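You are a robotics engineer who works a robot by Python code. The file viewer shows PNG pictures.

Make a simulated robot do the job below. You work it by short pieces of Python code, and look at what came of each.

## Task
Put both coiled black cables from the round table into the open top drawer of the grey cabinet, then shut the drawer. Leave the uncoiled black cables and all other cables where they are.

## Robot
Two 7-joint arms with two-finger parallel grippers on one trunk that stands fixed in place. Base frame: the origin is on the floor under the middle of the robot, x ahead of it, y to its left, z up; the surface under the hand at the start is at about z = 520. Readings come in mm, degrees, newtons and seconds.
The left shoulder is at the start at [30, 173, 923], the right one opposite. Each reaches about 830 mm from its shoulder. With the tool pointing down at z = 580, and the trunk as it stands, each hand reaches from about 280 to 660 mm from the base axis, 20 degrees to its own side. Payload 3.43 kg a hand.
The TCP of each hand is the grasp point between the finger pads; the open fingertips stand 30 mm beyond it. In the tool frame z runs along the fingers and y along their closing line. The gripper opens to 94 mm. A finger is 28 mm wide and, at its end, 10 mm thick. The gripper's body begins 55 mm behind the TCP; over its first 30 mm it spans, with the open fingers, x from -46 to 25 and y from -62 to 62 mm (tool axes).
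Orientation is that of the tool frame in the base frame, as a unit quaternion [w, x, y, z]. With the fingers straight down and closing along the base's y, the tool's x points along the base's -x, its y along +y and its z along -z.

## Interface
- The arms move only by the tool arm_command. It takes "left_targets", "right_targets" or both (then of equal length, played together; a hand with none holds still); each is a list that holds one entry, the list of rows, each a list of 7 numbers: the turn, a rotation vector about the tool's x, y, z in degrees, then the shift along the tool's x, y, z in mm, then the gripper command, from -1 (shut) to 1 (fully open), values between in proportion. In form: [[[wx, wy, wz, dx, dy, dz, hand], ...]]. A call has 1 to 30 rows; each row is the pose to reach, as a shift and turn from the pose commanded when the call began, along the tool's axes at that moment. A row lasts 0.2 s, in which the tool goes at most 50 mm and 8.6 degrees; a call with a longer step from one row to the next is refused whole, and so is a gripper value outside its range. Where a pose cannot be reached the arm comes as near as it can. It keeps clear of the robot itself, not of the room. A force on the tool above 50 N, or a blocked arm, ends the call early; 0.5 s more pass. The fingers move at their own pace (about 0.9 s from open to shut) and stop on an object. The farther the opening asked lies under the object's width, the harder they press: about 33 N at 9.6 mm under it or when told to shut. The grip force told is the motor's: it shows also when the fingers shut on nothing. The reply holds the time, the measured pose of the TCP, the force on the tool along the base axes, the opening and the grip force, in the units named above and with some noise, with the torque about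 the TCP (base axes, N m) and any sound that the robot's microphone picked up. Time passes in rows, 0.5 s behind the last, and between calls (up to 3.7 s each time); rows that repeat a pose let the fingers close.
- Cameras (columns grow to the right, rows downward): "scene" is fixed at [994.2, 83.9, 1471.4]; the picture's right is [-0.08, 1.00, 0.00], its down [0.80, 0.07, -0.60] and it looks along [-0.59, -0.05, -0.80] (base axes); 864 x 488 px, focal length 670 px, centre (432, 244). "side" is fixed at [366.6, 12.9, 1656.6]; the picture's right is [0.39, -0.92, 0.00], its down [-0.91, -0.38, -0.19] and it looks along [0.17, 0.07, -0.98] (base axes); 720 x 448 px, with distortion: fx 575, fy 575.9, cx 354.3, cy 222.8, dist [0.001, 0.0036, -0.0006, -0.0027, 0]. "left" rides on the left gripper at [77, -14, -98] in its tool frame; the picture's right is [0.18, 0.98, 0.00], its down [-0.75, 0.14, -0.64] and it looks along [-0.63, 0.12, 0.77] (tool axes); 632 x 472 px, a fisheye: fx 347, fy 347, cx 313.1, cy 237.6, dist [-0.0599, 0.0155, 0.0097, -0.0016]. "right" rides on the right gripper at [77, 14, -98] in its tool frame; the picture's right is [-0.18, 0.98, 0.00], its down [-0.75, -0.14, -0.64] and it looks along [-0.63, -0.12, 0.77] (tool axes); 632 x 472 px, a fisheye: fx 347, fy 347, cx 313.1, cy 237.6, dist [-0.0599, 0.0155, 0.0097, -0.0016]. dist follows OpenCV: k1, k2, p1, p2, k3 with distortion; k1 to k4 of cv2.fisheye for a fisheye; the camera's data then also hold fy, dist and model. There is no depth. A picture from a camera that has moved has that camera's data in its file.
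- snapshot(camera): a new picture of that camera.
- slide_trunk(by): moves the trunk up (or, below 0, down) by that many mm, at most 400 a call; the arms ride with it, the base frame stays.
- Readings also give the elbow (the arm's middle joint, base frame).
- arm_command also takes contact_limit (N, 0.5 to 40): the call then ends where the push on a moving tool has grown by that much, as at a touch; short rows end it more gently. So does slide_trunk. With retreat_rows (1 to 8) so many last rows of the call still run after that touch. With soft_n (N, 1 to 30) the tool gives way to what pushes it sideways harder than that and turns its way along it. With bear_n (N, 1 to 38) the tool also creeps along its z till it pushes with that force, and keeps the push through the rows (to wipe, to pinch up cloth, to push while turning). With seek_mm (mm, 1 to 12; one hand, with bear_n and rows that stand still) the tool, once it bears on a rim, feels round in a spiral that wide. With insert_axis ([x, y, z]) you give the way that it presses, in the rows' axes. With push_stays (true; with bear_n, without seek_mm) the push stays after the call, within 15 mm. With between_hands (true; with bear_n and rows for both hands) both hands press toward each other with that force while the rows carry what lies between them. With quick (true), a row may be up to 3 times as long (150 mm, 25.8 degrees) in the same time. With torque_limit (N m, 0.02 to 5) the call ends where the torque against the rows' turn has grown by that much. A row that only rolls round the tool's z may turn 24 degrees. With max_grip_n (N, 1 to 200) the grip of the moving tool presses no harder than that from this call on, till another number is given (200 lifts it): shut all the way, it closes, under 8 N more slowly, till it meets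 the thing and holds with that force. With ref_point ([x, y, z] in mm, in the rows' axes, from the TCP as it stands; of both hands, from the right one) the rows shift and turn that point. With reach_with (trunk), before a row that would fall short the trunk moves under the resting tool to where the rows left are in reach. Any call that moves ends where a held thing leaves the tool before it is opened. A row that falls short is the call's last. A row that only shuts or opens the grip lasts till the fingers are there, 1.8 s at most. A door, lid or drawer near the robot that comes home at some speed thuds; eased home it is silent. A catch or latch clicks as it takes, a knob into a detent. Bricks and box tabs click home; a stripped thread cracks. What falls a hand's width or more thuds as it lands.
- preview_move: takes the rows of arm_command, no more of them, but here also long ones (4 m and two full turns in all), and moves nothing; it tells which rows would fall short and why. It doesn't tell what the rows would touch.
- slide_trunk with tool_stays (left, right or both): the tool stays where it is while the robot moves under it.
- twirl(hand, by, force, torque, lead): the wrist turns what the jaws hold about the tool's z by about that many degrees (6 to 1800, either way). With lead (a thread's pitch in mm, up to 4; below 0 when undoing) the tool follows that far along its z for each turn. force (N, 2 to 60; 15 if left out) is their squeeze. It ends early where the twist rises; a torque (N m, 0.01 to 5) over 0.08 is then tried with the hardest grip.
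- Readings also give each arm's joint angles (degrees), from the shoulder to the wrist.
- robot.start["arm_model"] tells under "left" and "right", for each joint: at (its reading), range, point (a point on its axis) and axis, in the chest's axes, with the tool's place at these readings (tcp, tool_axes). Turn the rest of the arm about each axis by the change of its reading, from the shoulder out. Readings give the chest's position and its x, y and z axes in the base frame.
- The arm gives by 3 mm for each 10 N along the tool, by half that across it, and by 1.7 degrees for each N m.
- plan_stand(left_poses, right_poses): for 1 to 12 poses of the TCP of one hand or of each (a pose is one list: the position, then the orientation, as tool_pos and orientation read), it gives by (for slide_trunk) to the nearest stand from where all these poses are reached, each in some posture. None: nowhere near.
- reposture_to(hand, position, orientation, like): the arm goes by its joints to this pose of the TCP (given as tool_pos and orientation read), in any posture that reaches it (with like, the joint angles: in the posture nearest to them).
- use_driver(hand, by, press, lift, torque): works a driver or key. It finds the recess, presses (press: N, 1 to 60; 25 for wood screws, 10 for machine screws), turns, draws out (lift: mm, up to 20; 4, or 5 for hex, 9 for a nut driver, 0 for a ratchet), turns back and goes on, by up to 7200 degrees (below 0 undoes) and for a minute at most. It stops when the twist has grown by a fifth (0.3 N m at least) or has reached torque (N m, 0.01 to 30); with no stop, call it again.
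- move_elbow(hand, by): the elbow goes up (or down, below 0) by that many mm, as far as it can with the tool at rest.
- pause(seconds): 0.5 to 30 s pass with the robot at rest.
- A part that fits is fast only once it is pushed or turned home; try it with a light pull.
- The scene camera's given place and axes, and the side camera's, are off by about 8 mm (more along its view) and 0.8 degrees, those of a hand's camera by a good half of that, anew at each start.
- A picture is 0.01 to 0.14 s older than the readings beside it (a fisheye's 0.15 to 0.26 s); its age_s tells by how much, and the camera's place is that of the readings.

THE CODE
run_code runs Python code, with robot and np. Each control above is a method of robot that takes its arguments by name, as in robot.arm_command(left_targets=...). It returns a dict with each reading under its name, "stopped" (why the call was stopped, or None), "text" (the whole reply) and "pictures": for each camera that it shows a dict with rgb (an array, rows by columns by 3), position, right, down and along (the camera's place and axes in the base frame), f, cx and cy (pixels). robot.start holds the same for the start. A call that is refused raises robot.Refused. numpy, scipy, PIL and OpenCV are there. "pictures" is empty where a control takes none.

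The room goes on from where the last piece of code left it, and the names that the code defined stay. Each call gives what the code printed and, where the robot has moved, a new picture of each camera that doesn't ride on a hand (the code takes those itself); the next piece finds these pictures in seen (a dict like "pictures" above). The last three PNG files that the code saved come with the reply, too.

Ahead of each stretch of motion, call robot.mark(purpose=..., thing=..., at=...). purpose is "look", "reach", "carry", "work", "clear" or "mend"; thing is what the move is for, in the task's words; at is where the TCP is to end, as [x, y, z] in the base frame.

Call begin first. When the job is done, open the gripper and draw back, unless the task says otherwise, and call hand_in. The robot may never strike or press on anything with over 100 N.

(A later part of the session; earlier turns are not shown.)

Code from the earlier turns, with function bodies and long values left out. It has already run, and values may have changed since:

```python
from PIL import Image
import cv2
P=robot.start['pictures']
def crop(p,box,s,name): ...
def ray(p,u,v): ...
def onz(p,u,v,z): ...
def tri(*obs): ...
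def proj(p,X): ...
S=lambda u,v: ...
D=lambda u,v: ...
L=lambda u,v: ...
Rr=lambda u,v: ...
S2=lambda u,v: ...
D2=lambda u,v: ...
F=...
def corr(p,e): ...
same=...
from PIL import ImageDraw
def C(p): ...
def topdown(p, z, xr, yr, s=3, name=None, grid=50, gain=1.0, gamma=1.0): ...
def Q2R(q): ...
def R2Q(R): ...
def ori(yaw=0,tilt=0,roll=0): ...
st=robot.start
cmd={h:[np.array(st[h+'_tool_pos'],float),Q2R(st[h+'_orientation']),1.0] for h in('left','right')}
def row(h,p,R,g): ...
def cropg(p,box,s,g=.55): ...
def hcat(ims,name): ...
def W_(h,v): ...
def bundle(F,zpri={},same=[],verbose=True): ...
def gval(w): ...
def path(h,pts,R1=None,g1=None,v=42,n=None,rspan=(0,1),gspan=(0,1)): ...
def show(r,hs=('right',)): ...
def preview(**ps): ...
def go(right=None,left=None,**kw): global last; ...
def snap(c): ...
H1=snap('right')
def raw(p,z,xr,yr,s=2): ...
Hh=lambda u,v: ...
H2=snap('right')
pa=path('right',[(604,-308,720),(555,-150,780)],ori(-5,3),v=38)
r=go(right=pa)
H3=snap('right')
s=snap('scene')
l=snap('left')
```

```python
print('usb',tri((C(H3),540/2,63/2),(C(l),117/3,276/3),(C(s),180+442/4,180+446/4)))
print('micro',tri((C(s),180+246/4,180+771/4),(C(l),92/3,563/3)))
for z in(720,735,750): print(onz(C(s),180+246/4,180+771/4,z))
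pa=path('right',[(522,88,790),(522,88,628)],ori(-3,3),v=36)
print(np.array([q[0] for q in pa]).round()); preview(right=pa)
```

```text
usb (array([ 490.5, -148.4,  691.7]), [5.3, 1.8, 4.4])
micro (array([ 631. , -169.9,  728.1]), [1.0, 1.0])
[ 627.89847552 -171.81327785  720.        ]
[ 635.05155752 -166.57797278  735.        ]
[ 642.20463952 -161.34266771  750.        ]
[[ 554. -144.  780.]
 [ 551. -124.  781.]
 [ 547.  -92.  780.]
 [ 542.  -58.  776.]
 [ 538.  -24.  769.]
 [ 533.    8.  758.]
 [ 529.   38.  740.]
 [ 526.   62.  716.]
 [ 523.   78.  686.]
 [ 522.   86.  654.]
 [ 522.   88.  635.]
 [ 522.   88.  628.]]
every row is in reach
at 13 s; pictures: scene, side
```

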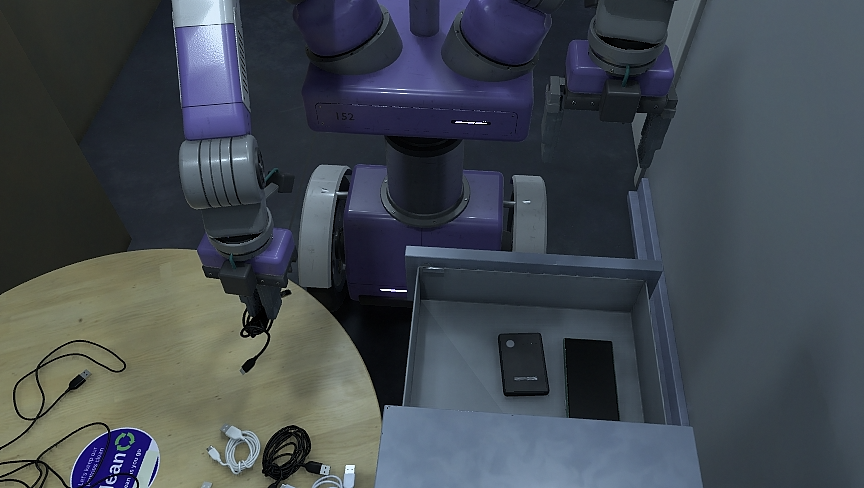

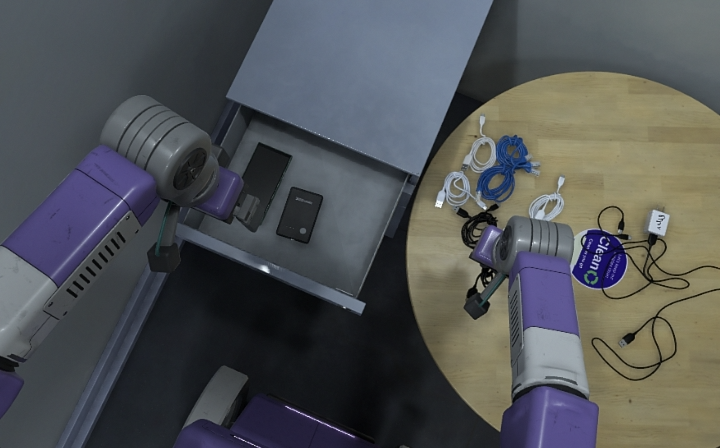

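```python
pa=path('right',[(535,-40,805),(514,90,808),(514,90,730),(523,89,629)],ori(-3,3),v=34)
print(np.array([q[0] for q in pa]).round()); 
t=robot.preview_move(right_targets=[[row('right',*q) for q in pa]])['text']; print(t)
if 'every row is in reach' in t:
    robot.mark(purpose='carry',thing='first coiled black cable',at=[523,89,629])
    r=go(right=pa)
    H4=snap('right'); cropg(H4,(0,0,632,472),2,.8).save('a.png')
    s=snap('scene'); cropg(s,(340,180,620,420),4).save('b.png')
    l=snap('left'); cropg(l,(0,0,400,300),3).save('c.png')
```

```text
[[ 554. -146.  781.]
 [ 552. -132.  784.]
 [ 548. -110.  789.]
 [ 542.  -79.  795.]
 [ 537.  -48.  800.]
 [ 531.  -16.  804.]
 [ 526.   16.  806.]
 [ 521.   48.  806.]
 [ 516.   78.  795.]
 [ 514.   90.  767.]
 [ 515.   90.  735.]
 [ 517.   90.  702.]
 [ 519.   89.  670.]
 [ 521.   89.  647.]
 [ 523.   89.  634.]
 [ 523.   89.  629.]]
every row is in reach
t 16.8 stopped None chest [-0.9, 0.3, 923.9]
right {'tool_pos': [523.6, 87.7, 632.0], 'orientation': [0.027, 0.026, 0.999, 0.001], 'contact_force': [-2.6, -1.3, 10.4], 'ft_torque': [-0.04, 0.17, 0.04], 'grip_width': 12.8, 'finger_force': 9.3, 'joint angles': [-29.5, 76.2, -9.8, 67.0, -13.9, 44.3, 39.7], 'elbow': [315.8, -46.0, 1016.3]}
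  > right joints allow a turn about the tool's z of: [170.0, -230.0]
at 18 s; pictures: scene, side, a.png, b.png, c.png
```

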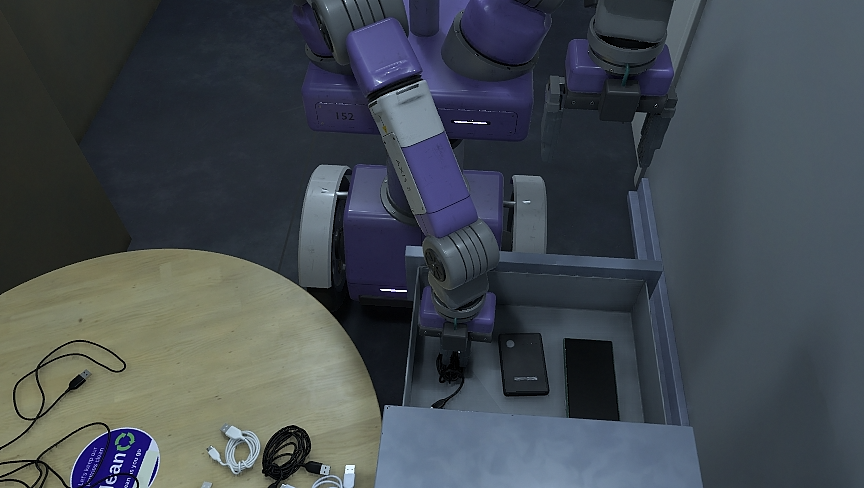

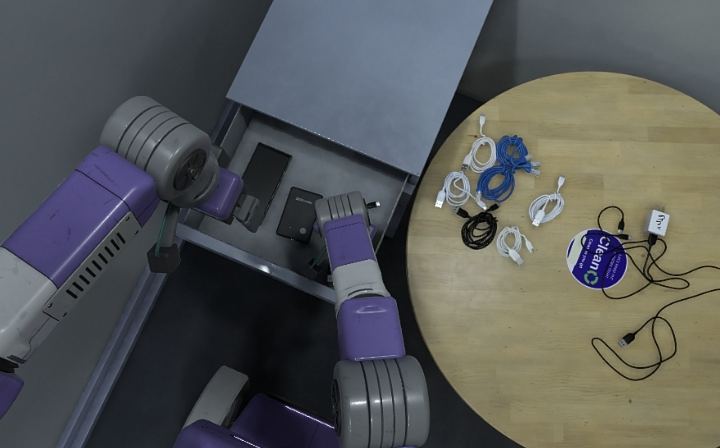

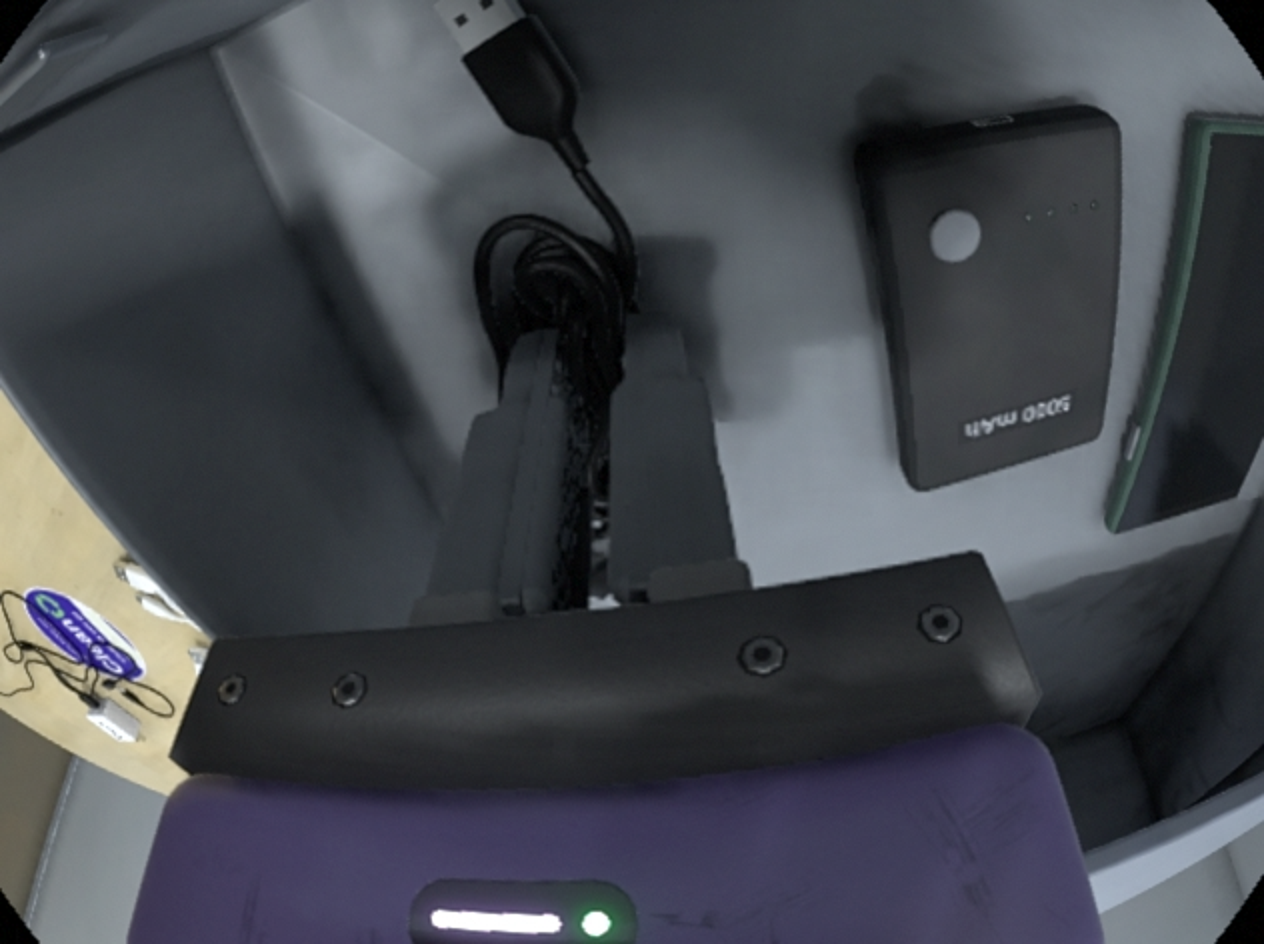

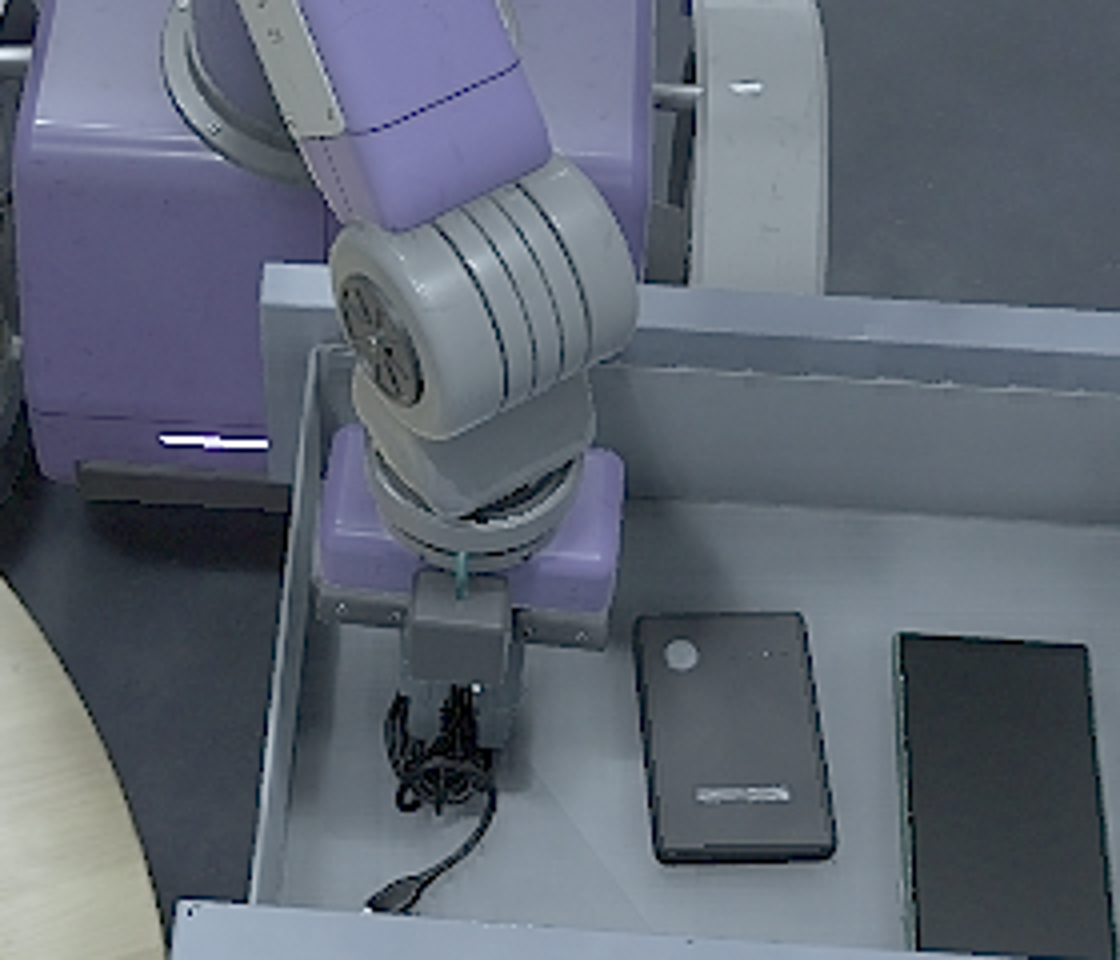

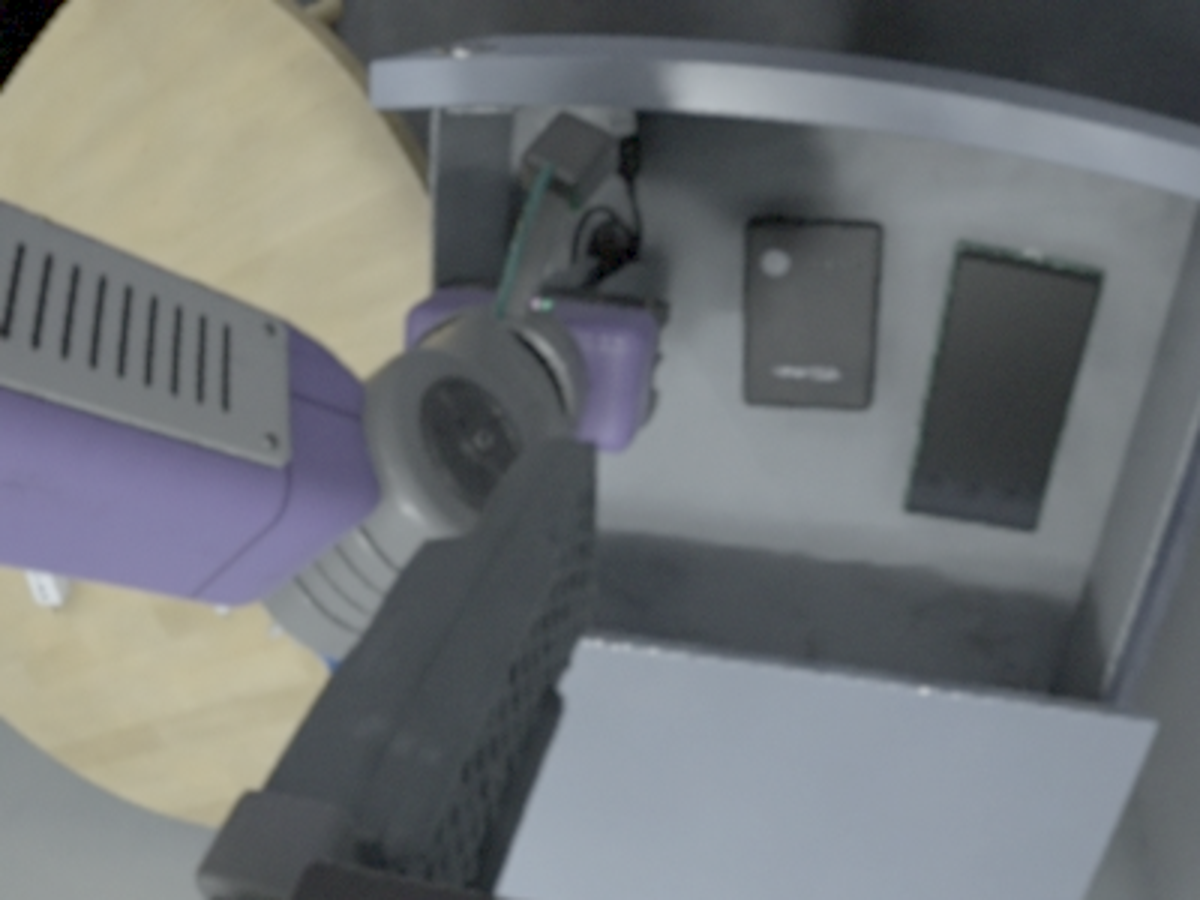

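```python
def foot(im,xr,yr,s,c,yaw,w,col=(0,255,0)):
    d=ImageDraw.Draw(im); a=np.radians(yaw); ex=np.array([np.cos(a),np.sin(a)]); ey=np.array([-np.sin(a),np.cos(a)])
    for sg in(-1,1):
        q=[np.array(c)+ex*u+ey*sg*v for u,v in[(-14,w/2),(14,w/2),(14,w/2+10),(-14,w/2+10),(-14,w/2)]]
        d.line([((yr[1]-p[1])*s,(xr[1]-p[0])*s) for p in q],fill=col,width=2)
    return im
xr,yr=(590,730),(-230,-80)
ims=[foot(topdown(p,526,xr,yr,4,grid=20,gamma=.7),xr,yr,4,(638,-144),14,72) for p in(P['scene'],P['side'],H1,P['right'])]
Image.fromarray(np.vstack([np.hstack([np.array(i) for i in ims[:2]]),np.hstack([np.array(i) for i in ims[2:]])])).save('a.png')
```

```text
at 18 s; pictures: a.png
```

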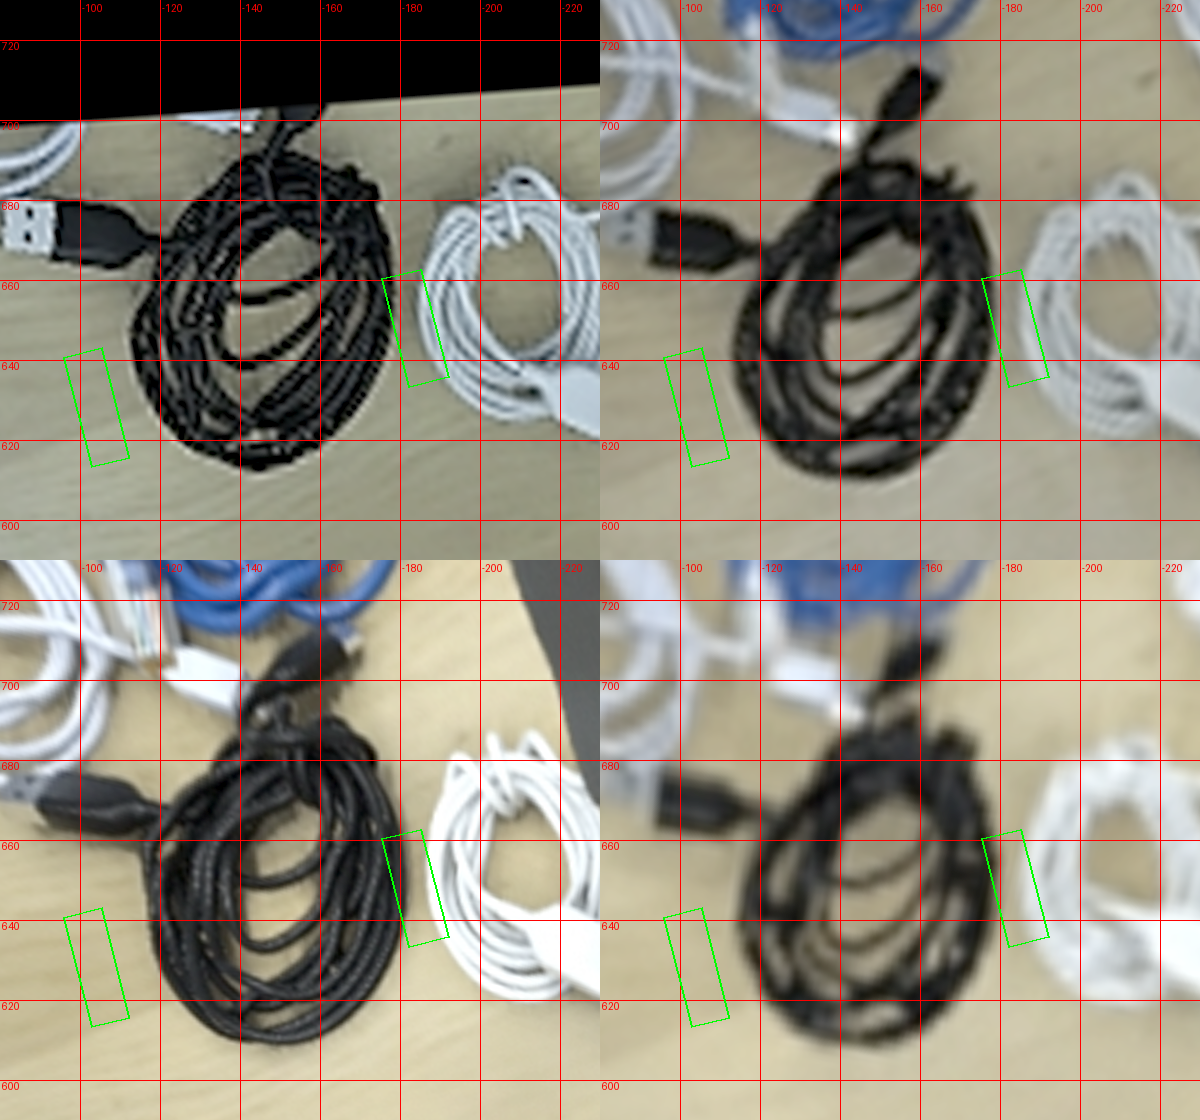

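```python
robot.mark(purpose='clear',thing='first coiled black cable',at=[523,88,760])
p,R,_=cmd['right']; g=gval(68)
rows=[(p+[0,0,2],R,gval(30)),(p+[0,0,3],R,gval(50)),(p+[0,0,4],R,g),(p+[0,0,6],R,g),(p+[0,0,10],R,g),(p+[0,0,20],R,g),(p+[0,0,42],R,g),(p+[0,0,75],R,g),(p+[0,-1,110],R,g),(p+[1,-5,130],R,g)]
r=go(right=rows)
H5=snap('right'); cropg(H5,(0,0,632,472),2,.8).save('a.png')
```

```text
t 20.1 stopped None chest [-0.0, -0.6, 922.0]
right {'tool_pos': [523.8, 84.6, 758.1], 'orientation': [0.025, 0.025, 0.999, -0.001], 'contact_force': [-0.2, 0.0, -0.7], 'ft_torque': [0.0, 0.0, 0.0], 'grip_width': 68.5, 'finger_force': 0.0, 'joint angles': [-33.1, 62.5, -9.4, 69.6, -13.0, 56.1, 38.6], 'elbow': [286.2, -62.1, 1085.3]}
  > right joints allow a turn about the tool's z of: [170.0, -230.0]
at 20 s; pictures: scene, side, a.png
```

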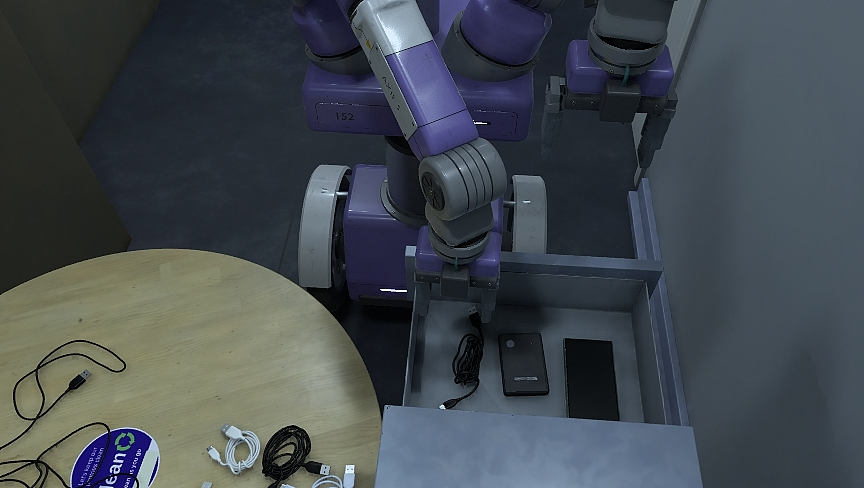

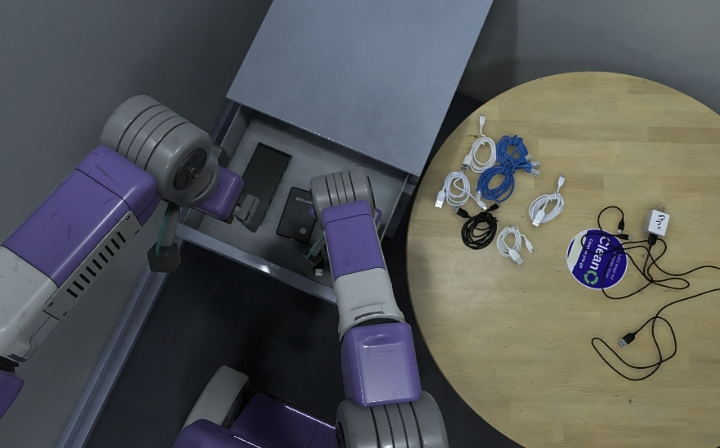

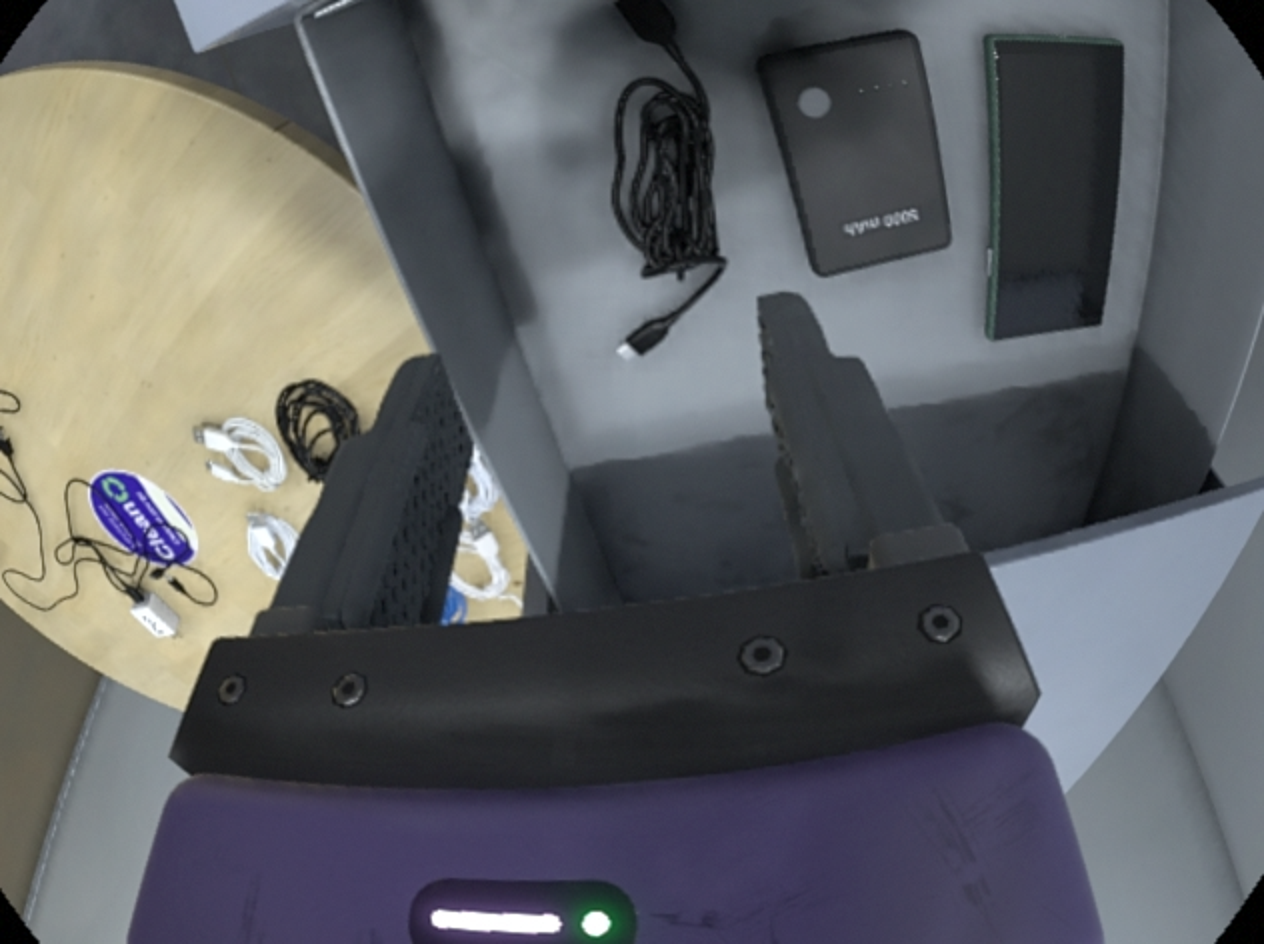

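```python
RB=ori(-10,7)
tipB=np.array([635,-140.5,521.5]); tcpB=tipB-RB.apply([0,0,30]); print(tcpB)
pa=path('right',[(570,-110,775),(622,-139,690),tcpB+[-4,0.5,48]],RB,gval(74),v=40)
print(np.array([q[0] for q in pa]).round())
t=robot.preview_move(right_targets=[[row('right',*q) for q in pa]+[row('right',tcpB,RB,0.5)]])['text']; print(t)
if 'every row is in reach' in t:
    robot.mark(purpose='reach',thing='second coiled black cable',at=[float(a) for a in tcpB])
    r=go(right=pa)
    H6=snap('right'); cropg(H6,(0,0,632,472),2,.8).save('a.png')
    xr,yr=(590,730),(-230,-60)
    foot(topdown(H6,526,xr,yr,6,grid=20,gamma=.7),xr,yr,6,tipB[:2],-10,74).save('b.png')
    topdown(snap('left'),596,(400,700),(0,300),3,'c.png',gamma=.7)
```

```text
[ 631.39946377 -139.86512832  551.27638455]
[[ 525.   78.  759.]
 [ 530.   59.  761.]
 [ 538.   28.  763.]
 [ 547.   -7.  763.]
 [ 557.  -42.  762.]
 [ 569.  -76.  759.]
 [ 583. -108.  749.]
 [ 600. -127.  725.]
 [ 613. -134.  692.]
 [ 621. -137.  656.]
 [ 625. -139.  625.]
 [ 627. -139.  606.]
 [ 627. -139.  599.]]
every row is in reach
t 23.0 stopped None chest [-0.0, -0.6, 922.0]
right {'tool_pos': [628.0, -139.8, 601.7], 'orientation': [0.06, 0.087, 0.994, -0.007], 'contact_force': [0.3, 0.3, -0.7], 'ft_torque': [0.02, -0.03, 0.02], 'grip_width': 74.1, 'finger_force': 0.0, 'joint angles': [-5.0, 77.6, -12.5, 52.8, -13.6, 44.7, 21.0], 'elbow': [351.8, -167.9, 962.0]}
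  > right joints allow a turn about the tool's z of: [180.0, -210.0]
at 23 s; pictures: scene, side, a.png, b.png, c.png
```

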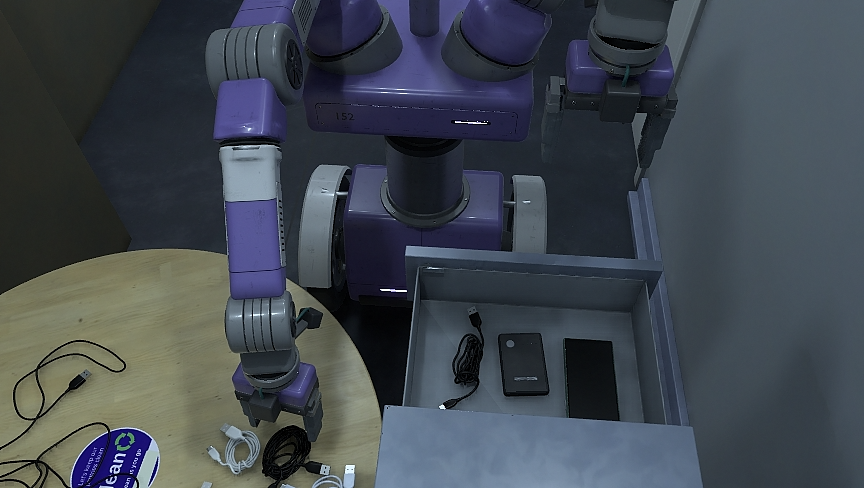

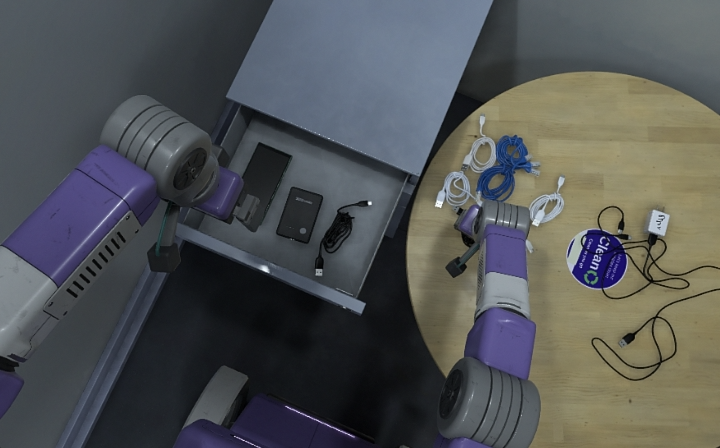

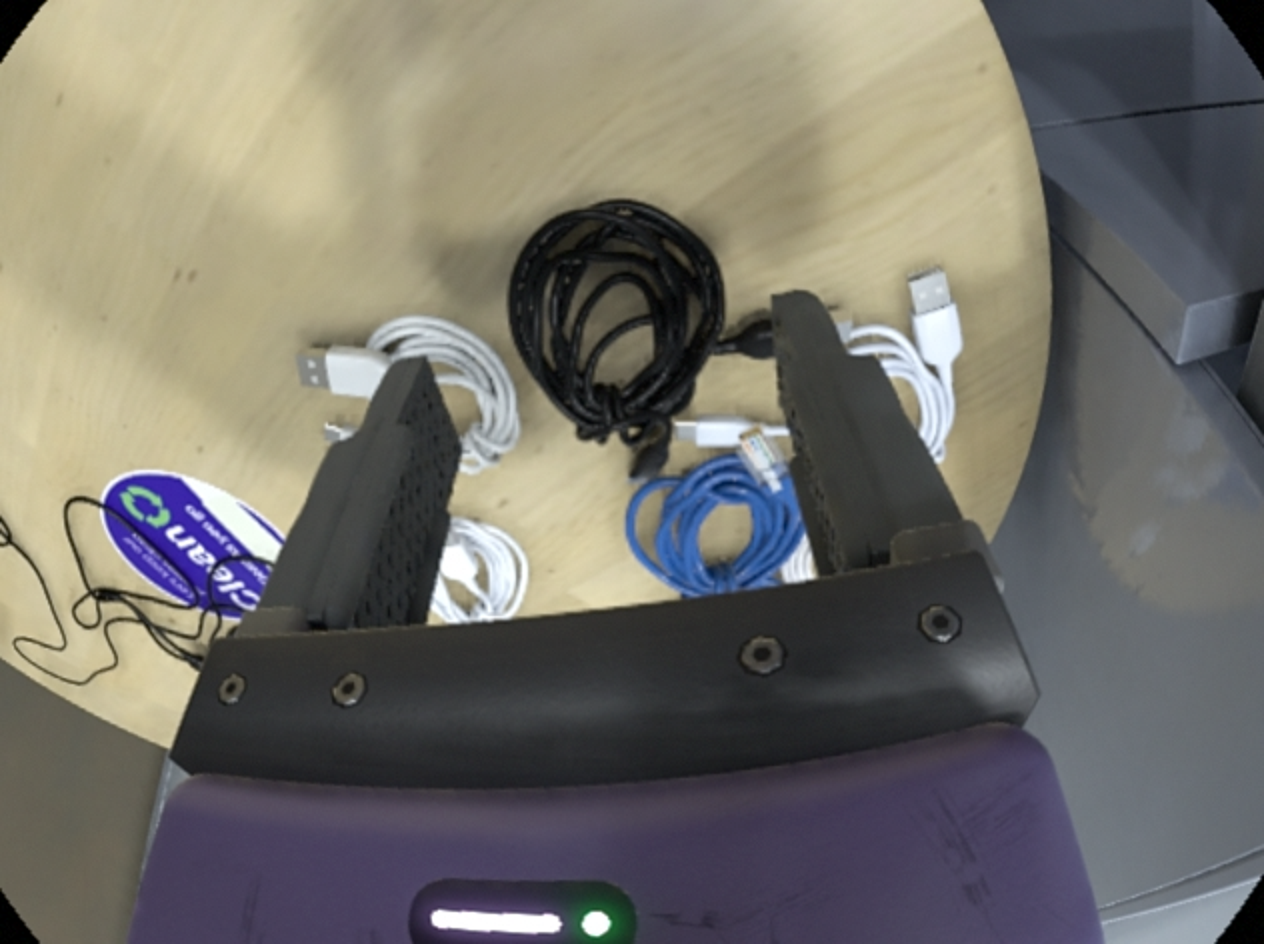

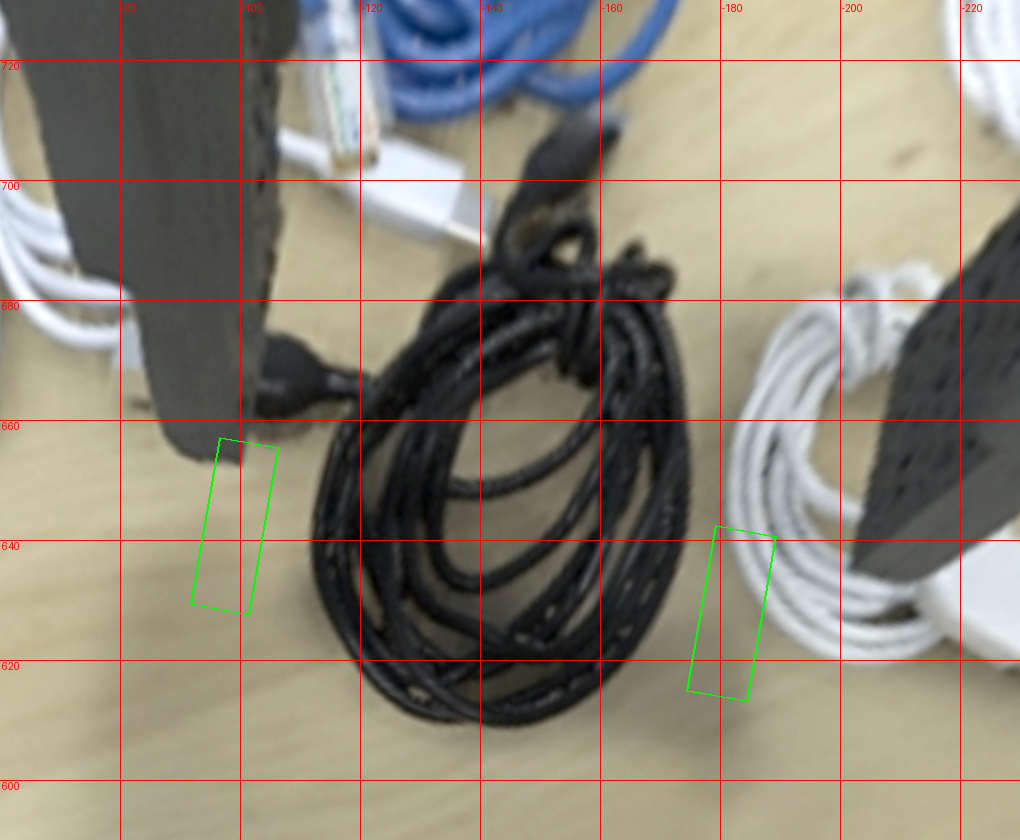

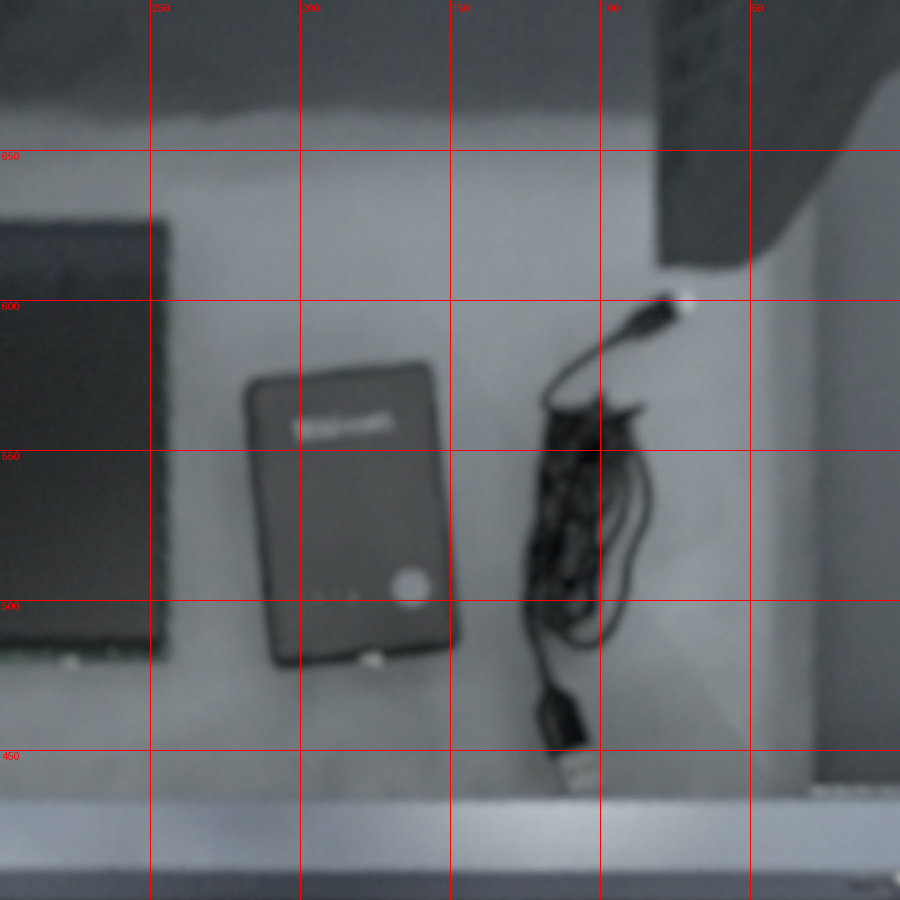

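```python
def camM(p): return np.stack([p['right'],p['down'],p['along']],1)
def tcp_from(p,h):
    R0=Q2R(st[h+'_orientation']).as_matrix(); p0=P[h]
    off=R0.T@(p0['position']-np.array(st[h+'_tool_pos'])); Rc=R0.T@camM(p0)
    R=camM(p)@np.linalg.inv(Rc); return p['position']-R@off
print(tcp_from(H6,'right'))
H7=snap('right'); print(tcp_from(H7,'right'),cmd['right'][0])
print([tcp_from(snap('right'),'right').round(1) for i in range(3)])
tipB=np.array([634,-137,521.5])
foot(topdown(H7,526,xr,yr,6,grid=20,gamma=.7),xr,yr,6,tipB[:2],-10,74).save('b.png')
im=cropg(H7,(150,120,450,280),4); d=ImageDraw.Draw(im); Rm=Q2R(last['right_orientation'])
for x in(-14,14):
  for y in(-47,-37,37,47):
    u,v=proj(C(H7),tcp_from(H7,'right')+Rm.apply([x,y,30]))[0]; u=(u+.5-150)*4; v=(v+.5-120)*4; d.ellipse([u-3,v-3,u+3,v+3],fill=(255,0,0))
im.save('a.png')
```

```text
[ 626.3832882  -140.49731975  600.9065125 ]
[ 626.3832882  -140.49731975  600.9065125 ] [ 627.39946377 -139.36512832  599.27638455]
[array([ 626.4, -140.5,  600.9]), array([ 626.4, -140.5,  600.9]), array([ 626.4, -140.5,  600.9])]
at 23 s; pictures: b.png, a.png
```

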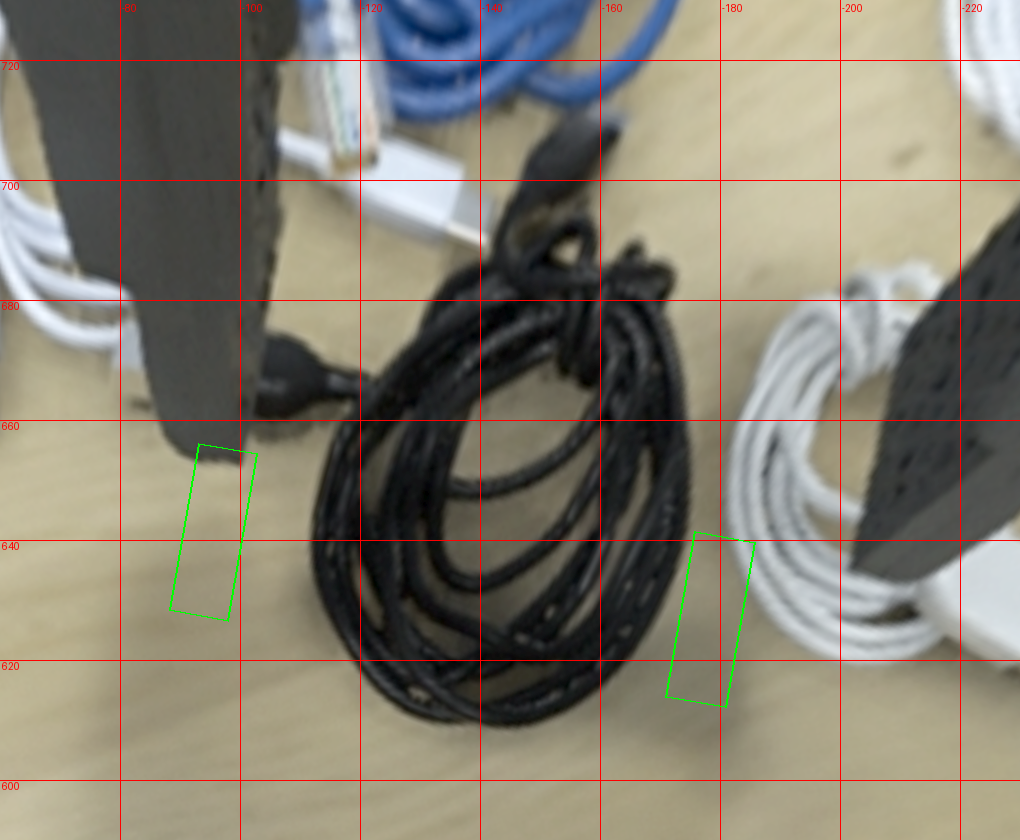

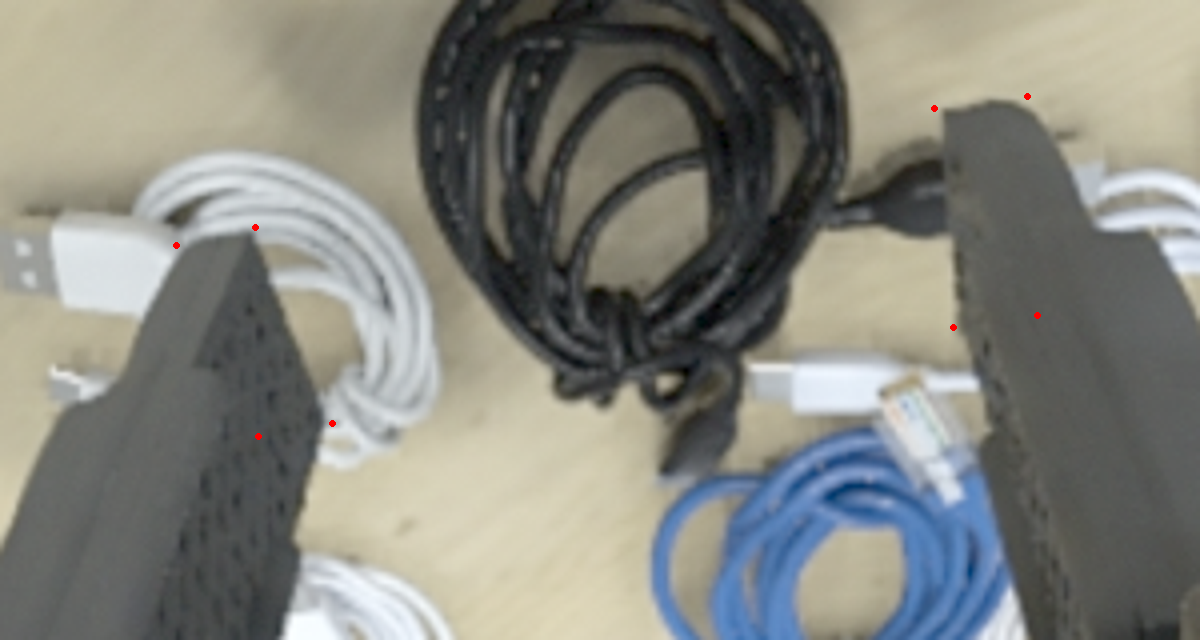

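```python
cmd['right'][0]=np.array([628,-139.8,601.7])
tgt=cmd['right'][0]+[4,4.8,-49.9]
robot.mark(purpose='reach',thing='second coiled black cable',at=[float(a) for a in tgt])
r=go(right=path('right',[tgt+[-3,0.3,28],tgt],n=6))
H8=snap('right'); cropg(H8,(0,0,632,472),2,.8).save('a.png')
cropg(snap('scene'),(180,370,400,488),5).save('b.png')
```

```text
t 24.5 stopped None chest [-0.3, -0.6, 922.0]
right {'tool_pos': [630.4, -136.1, 550.2], 'orientation': [0.059, 0.087, 0.994, -0.007], 'contact_force': [1.0, -0.7, 2.4], 'ft_torque': [0.04, -0.03, 0.0], 'grip_width': 74.1, 'finger_force': 0.0, 'joint angles': [-2.7, 86.5, -12.2, 43.0, -13.3, 45.3, 20.5], 'elbow': [352.0, -160.1, 912.1]}
  > right joints allow a turn about the tool's z of: [170.0, -210.0]
at 25 s; pictures: scene, side, a.png, b.png
```

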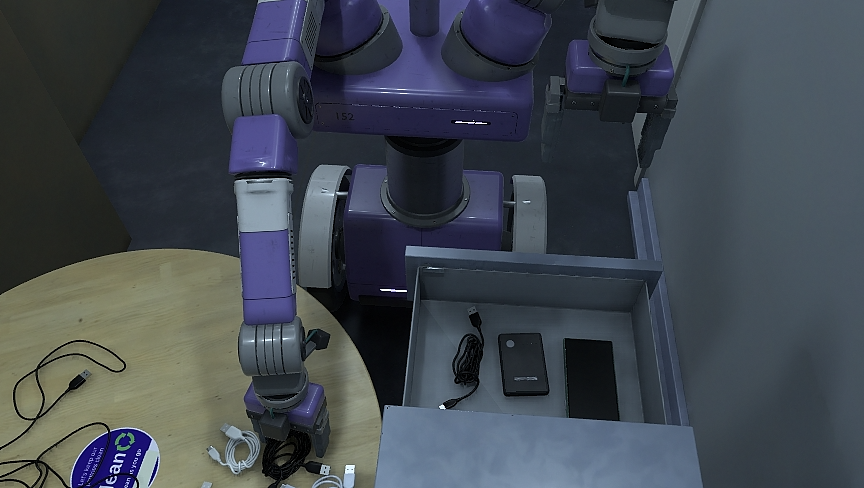

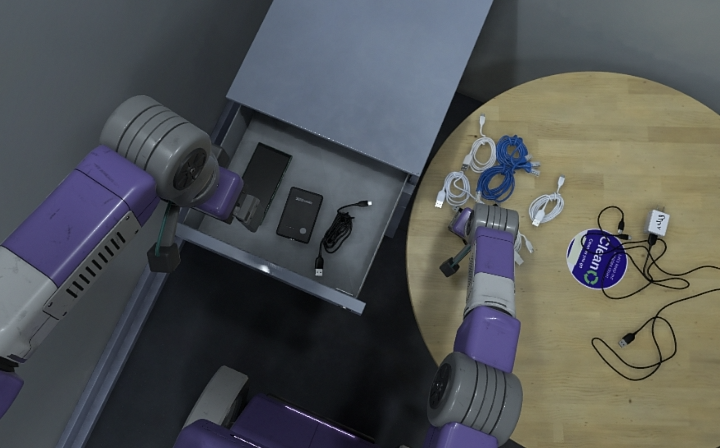

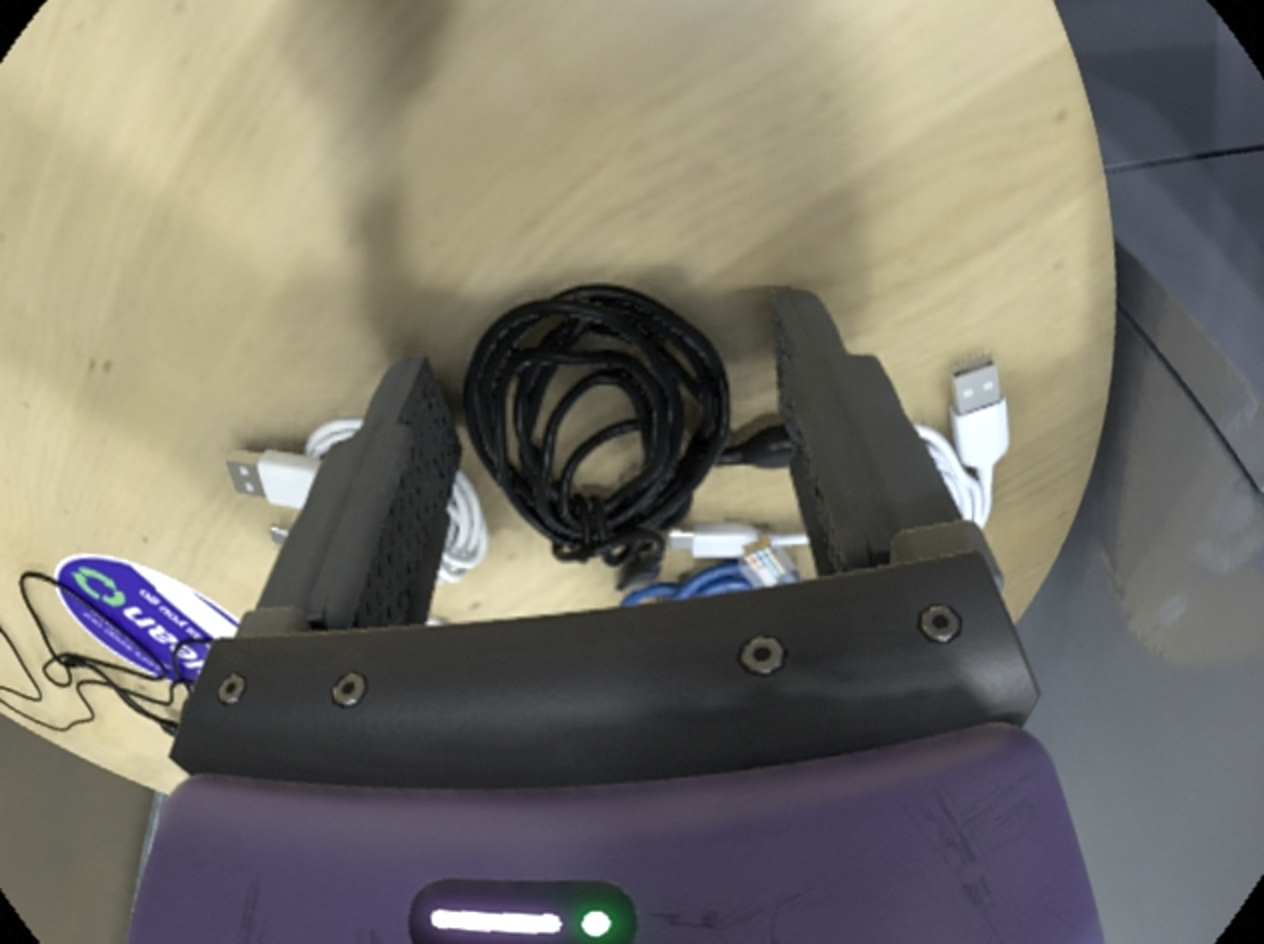

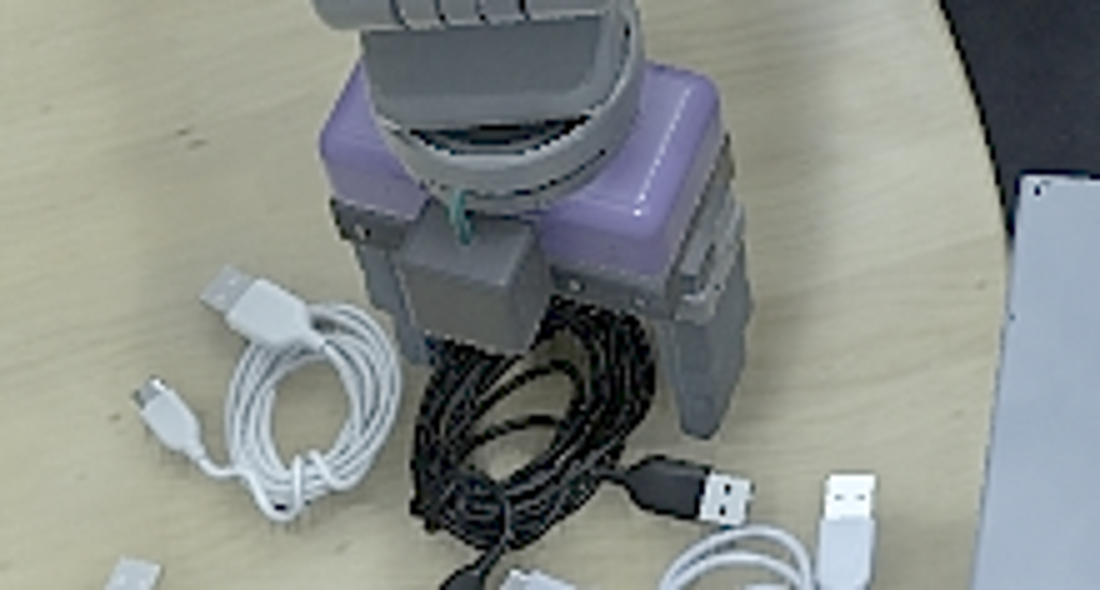

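```python
p,R,_=cmd['right']
rows=[(p+[0,0,1],R,-1)]*3+[(p+[0,-1.5,1.2],R,-1),(p+[0,-3,1.4],R,-1),(p+[0,-4,1.5],R,-1)]+[(p+[0,-4,1.5],R,-1)]*4
r=go(right=rows,max_grip_n=12)
H9=snap('right'); cropg(H9,(0,0,632,472),2,.8).save('a.png')
cropg(snap('scene'),(180,370,400,488),5).save('b.png')
cropg(snap('left'),(30,80,190,240),6).save('c.png')
```

```text
t 27.0 stopped None chest [-0.0, -0.6, 922.0]
right {'tool_pos': [632.3, -138.6, 552.0], 'orientation': [0.063, 0.087, 0.994, -0.007], 'contact_force': [0.2, -0.1, -0.2], 'mean force': [-0.21, -0.07, 0.76], 'ft_torque': [-0.03, -0.01, 0.0], 'grip_width': 43.6, 'finger_force': 1.7, 'joint angles': [-2.4, 86.0, -12.2, 43.8, -13.4, 44.5, 20.2], 'elbow': [355.2, -162.4, 911.8]}
  > right joints allow a turn about the tool's z of: [170.0, -210.0]
at 27 s; pictures: scene, side, a.png, b.png, c.png
```

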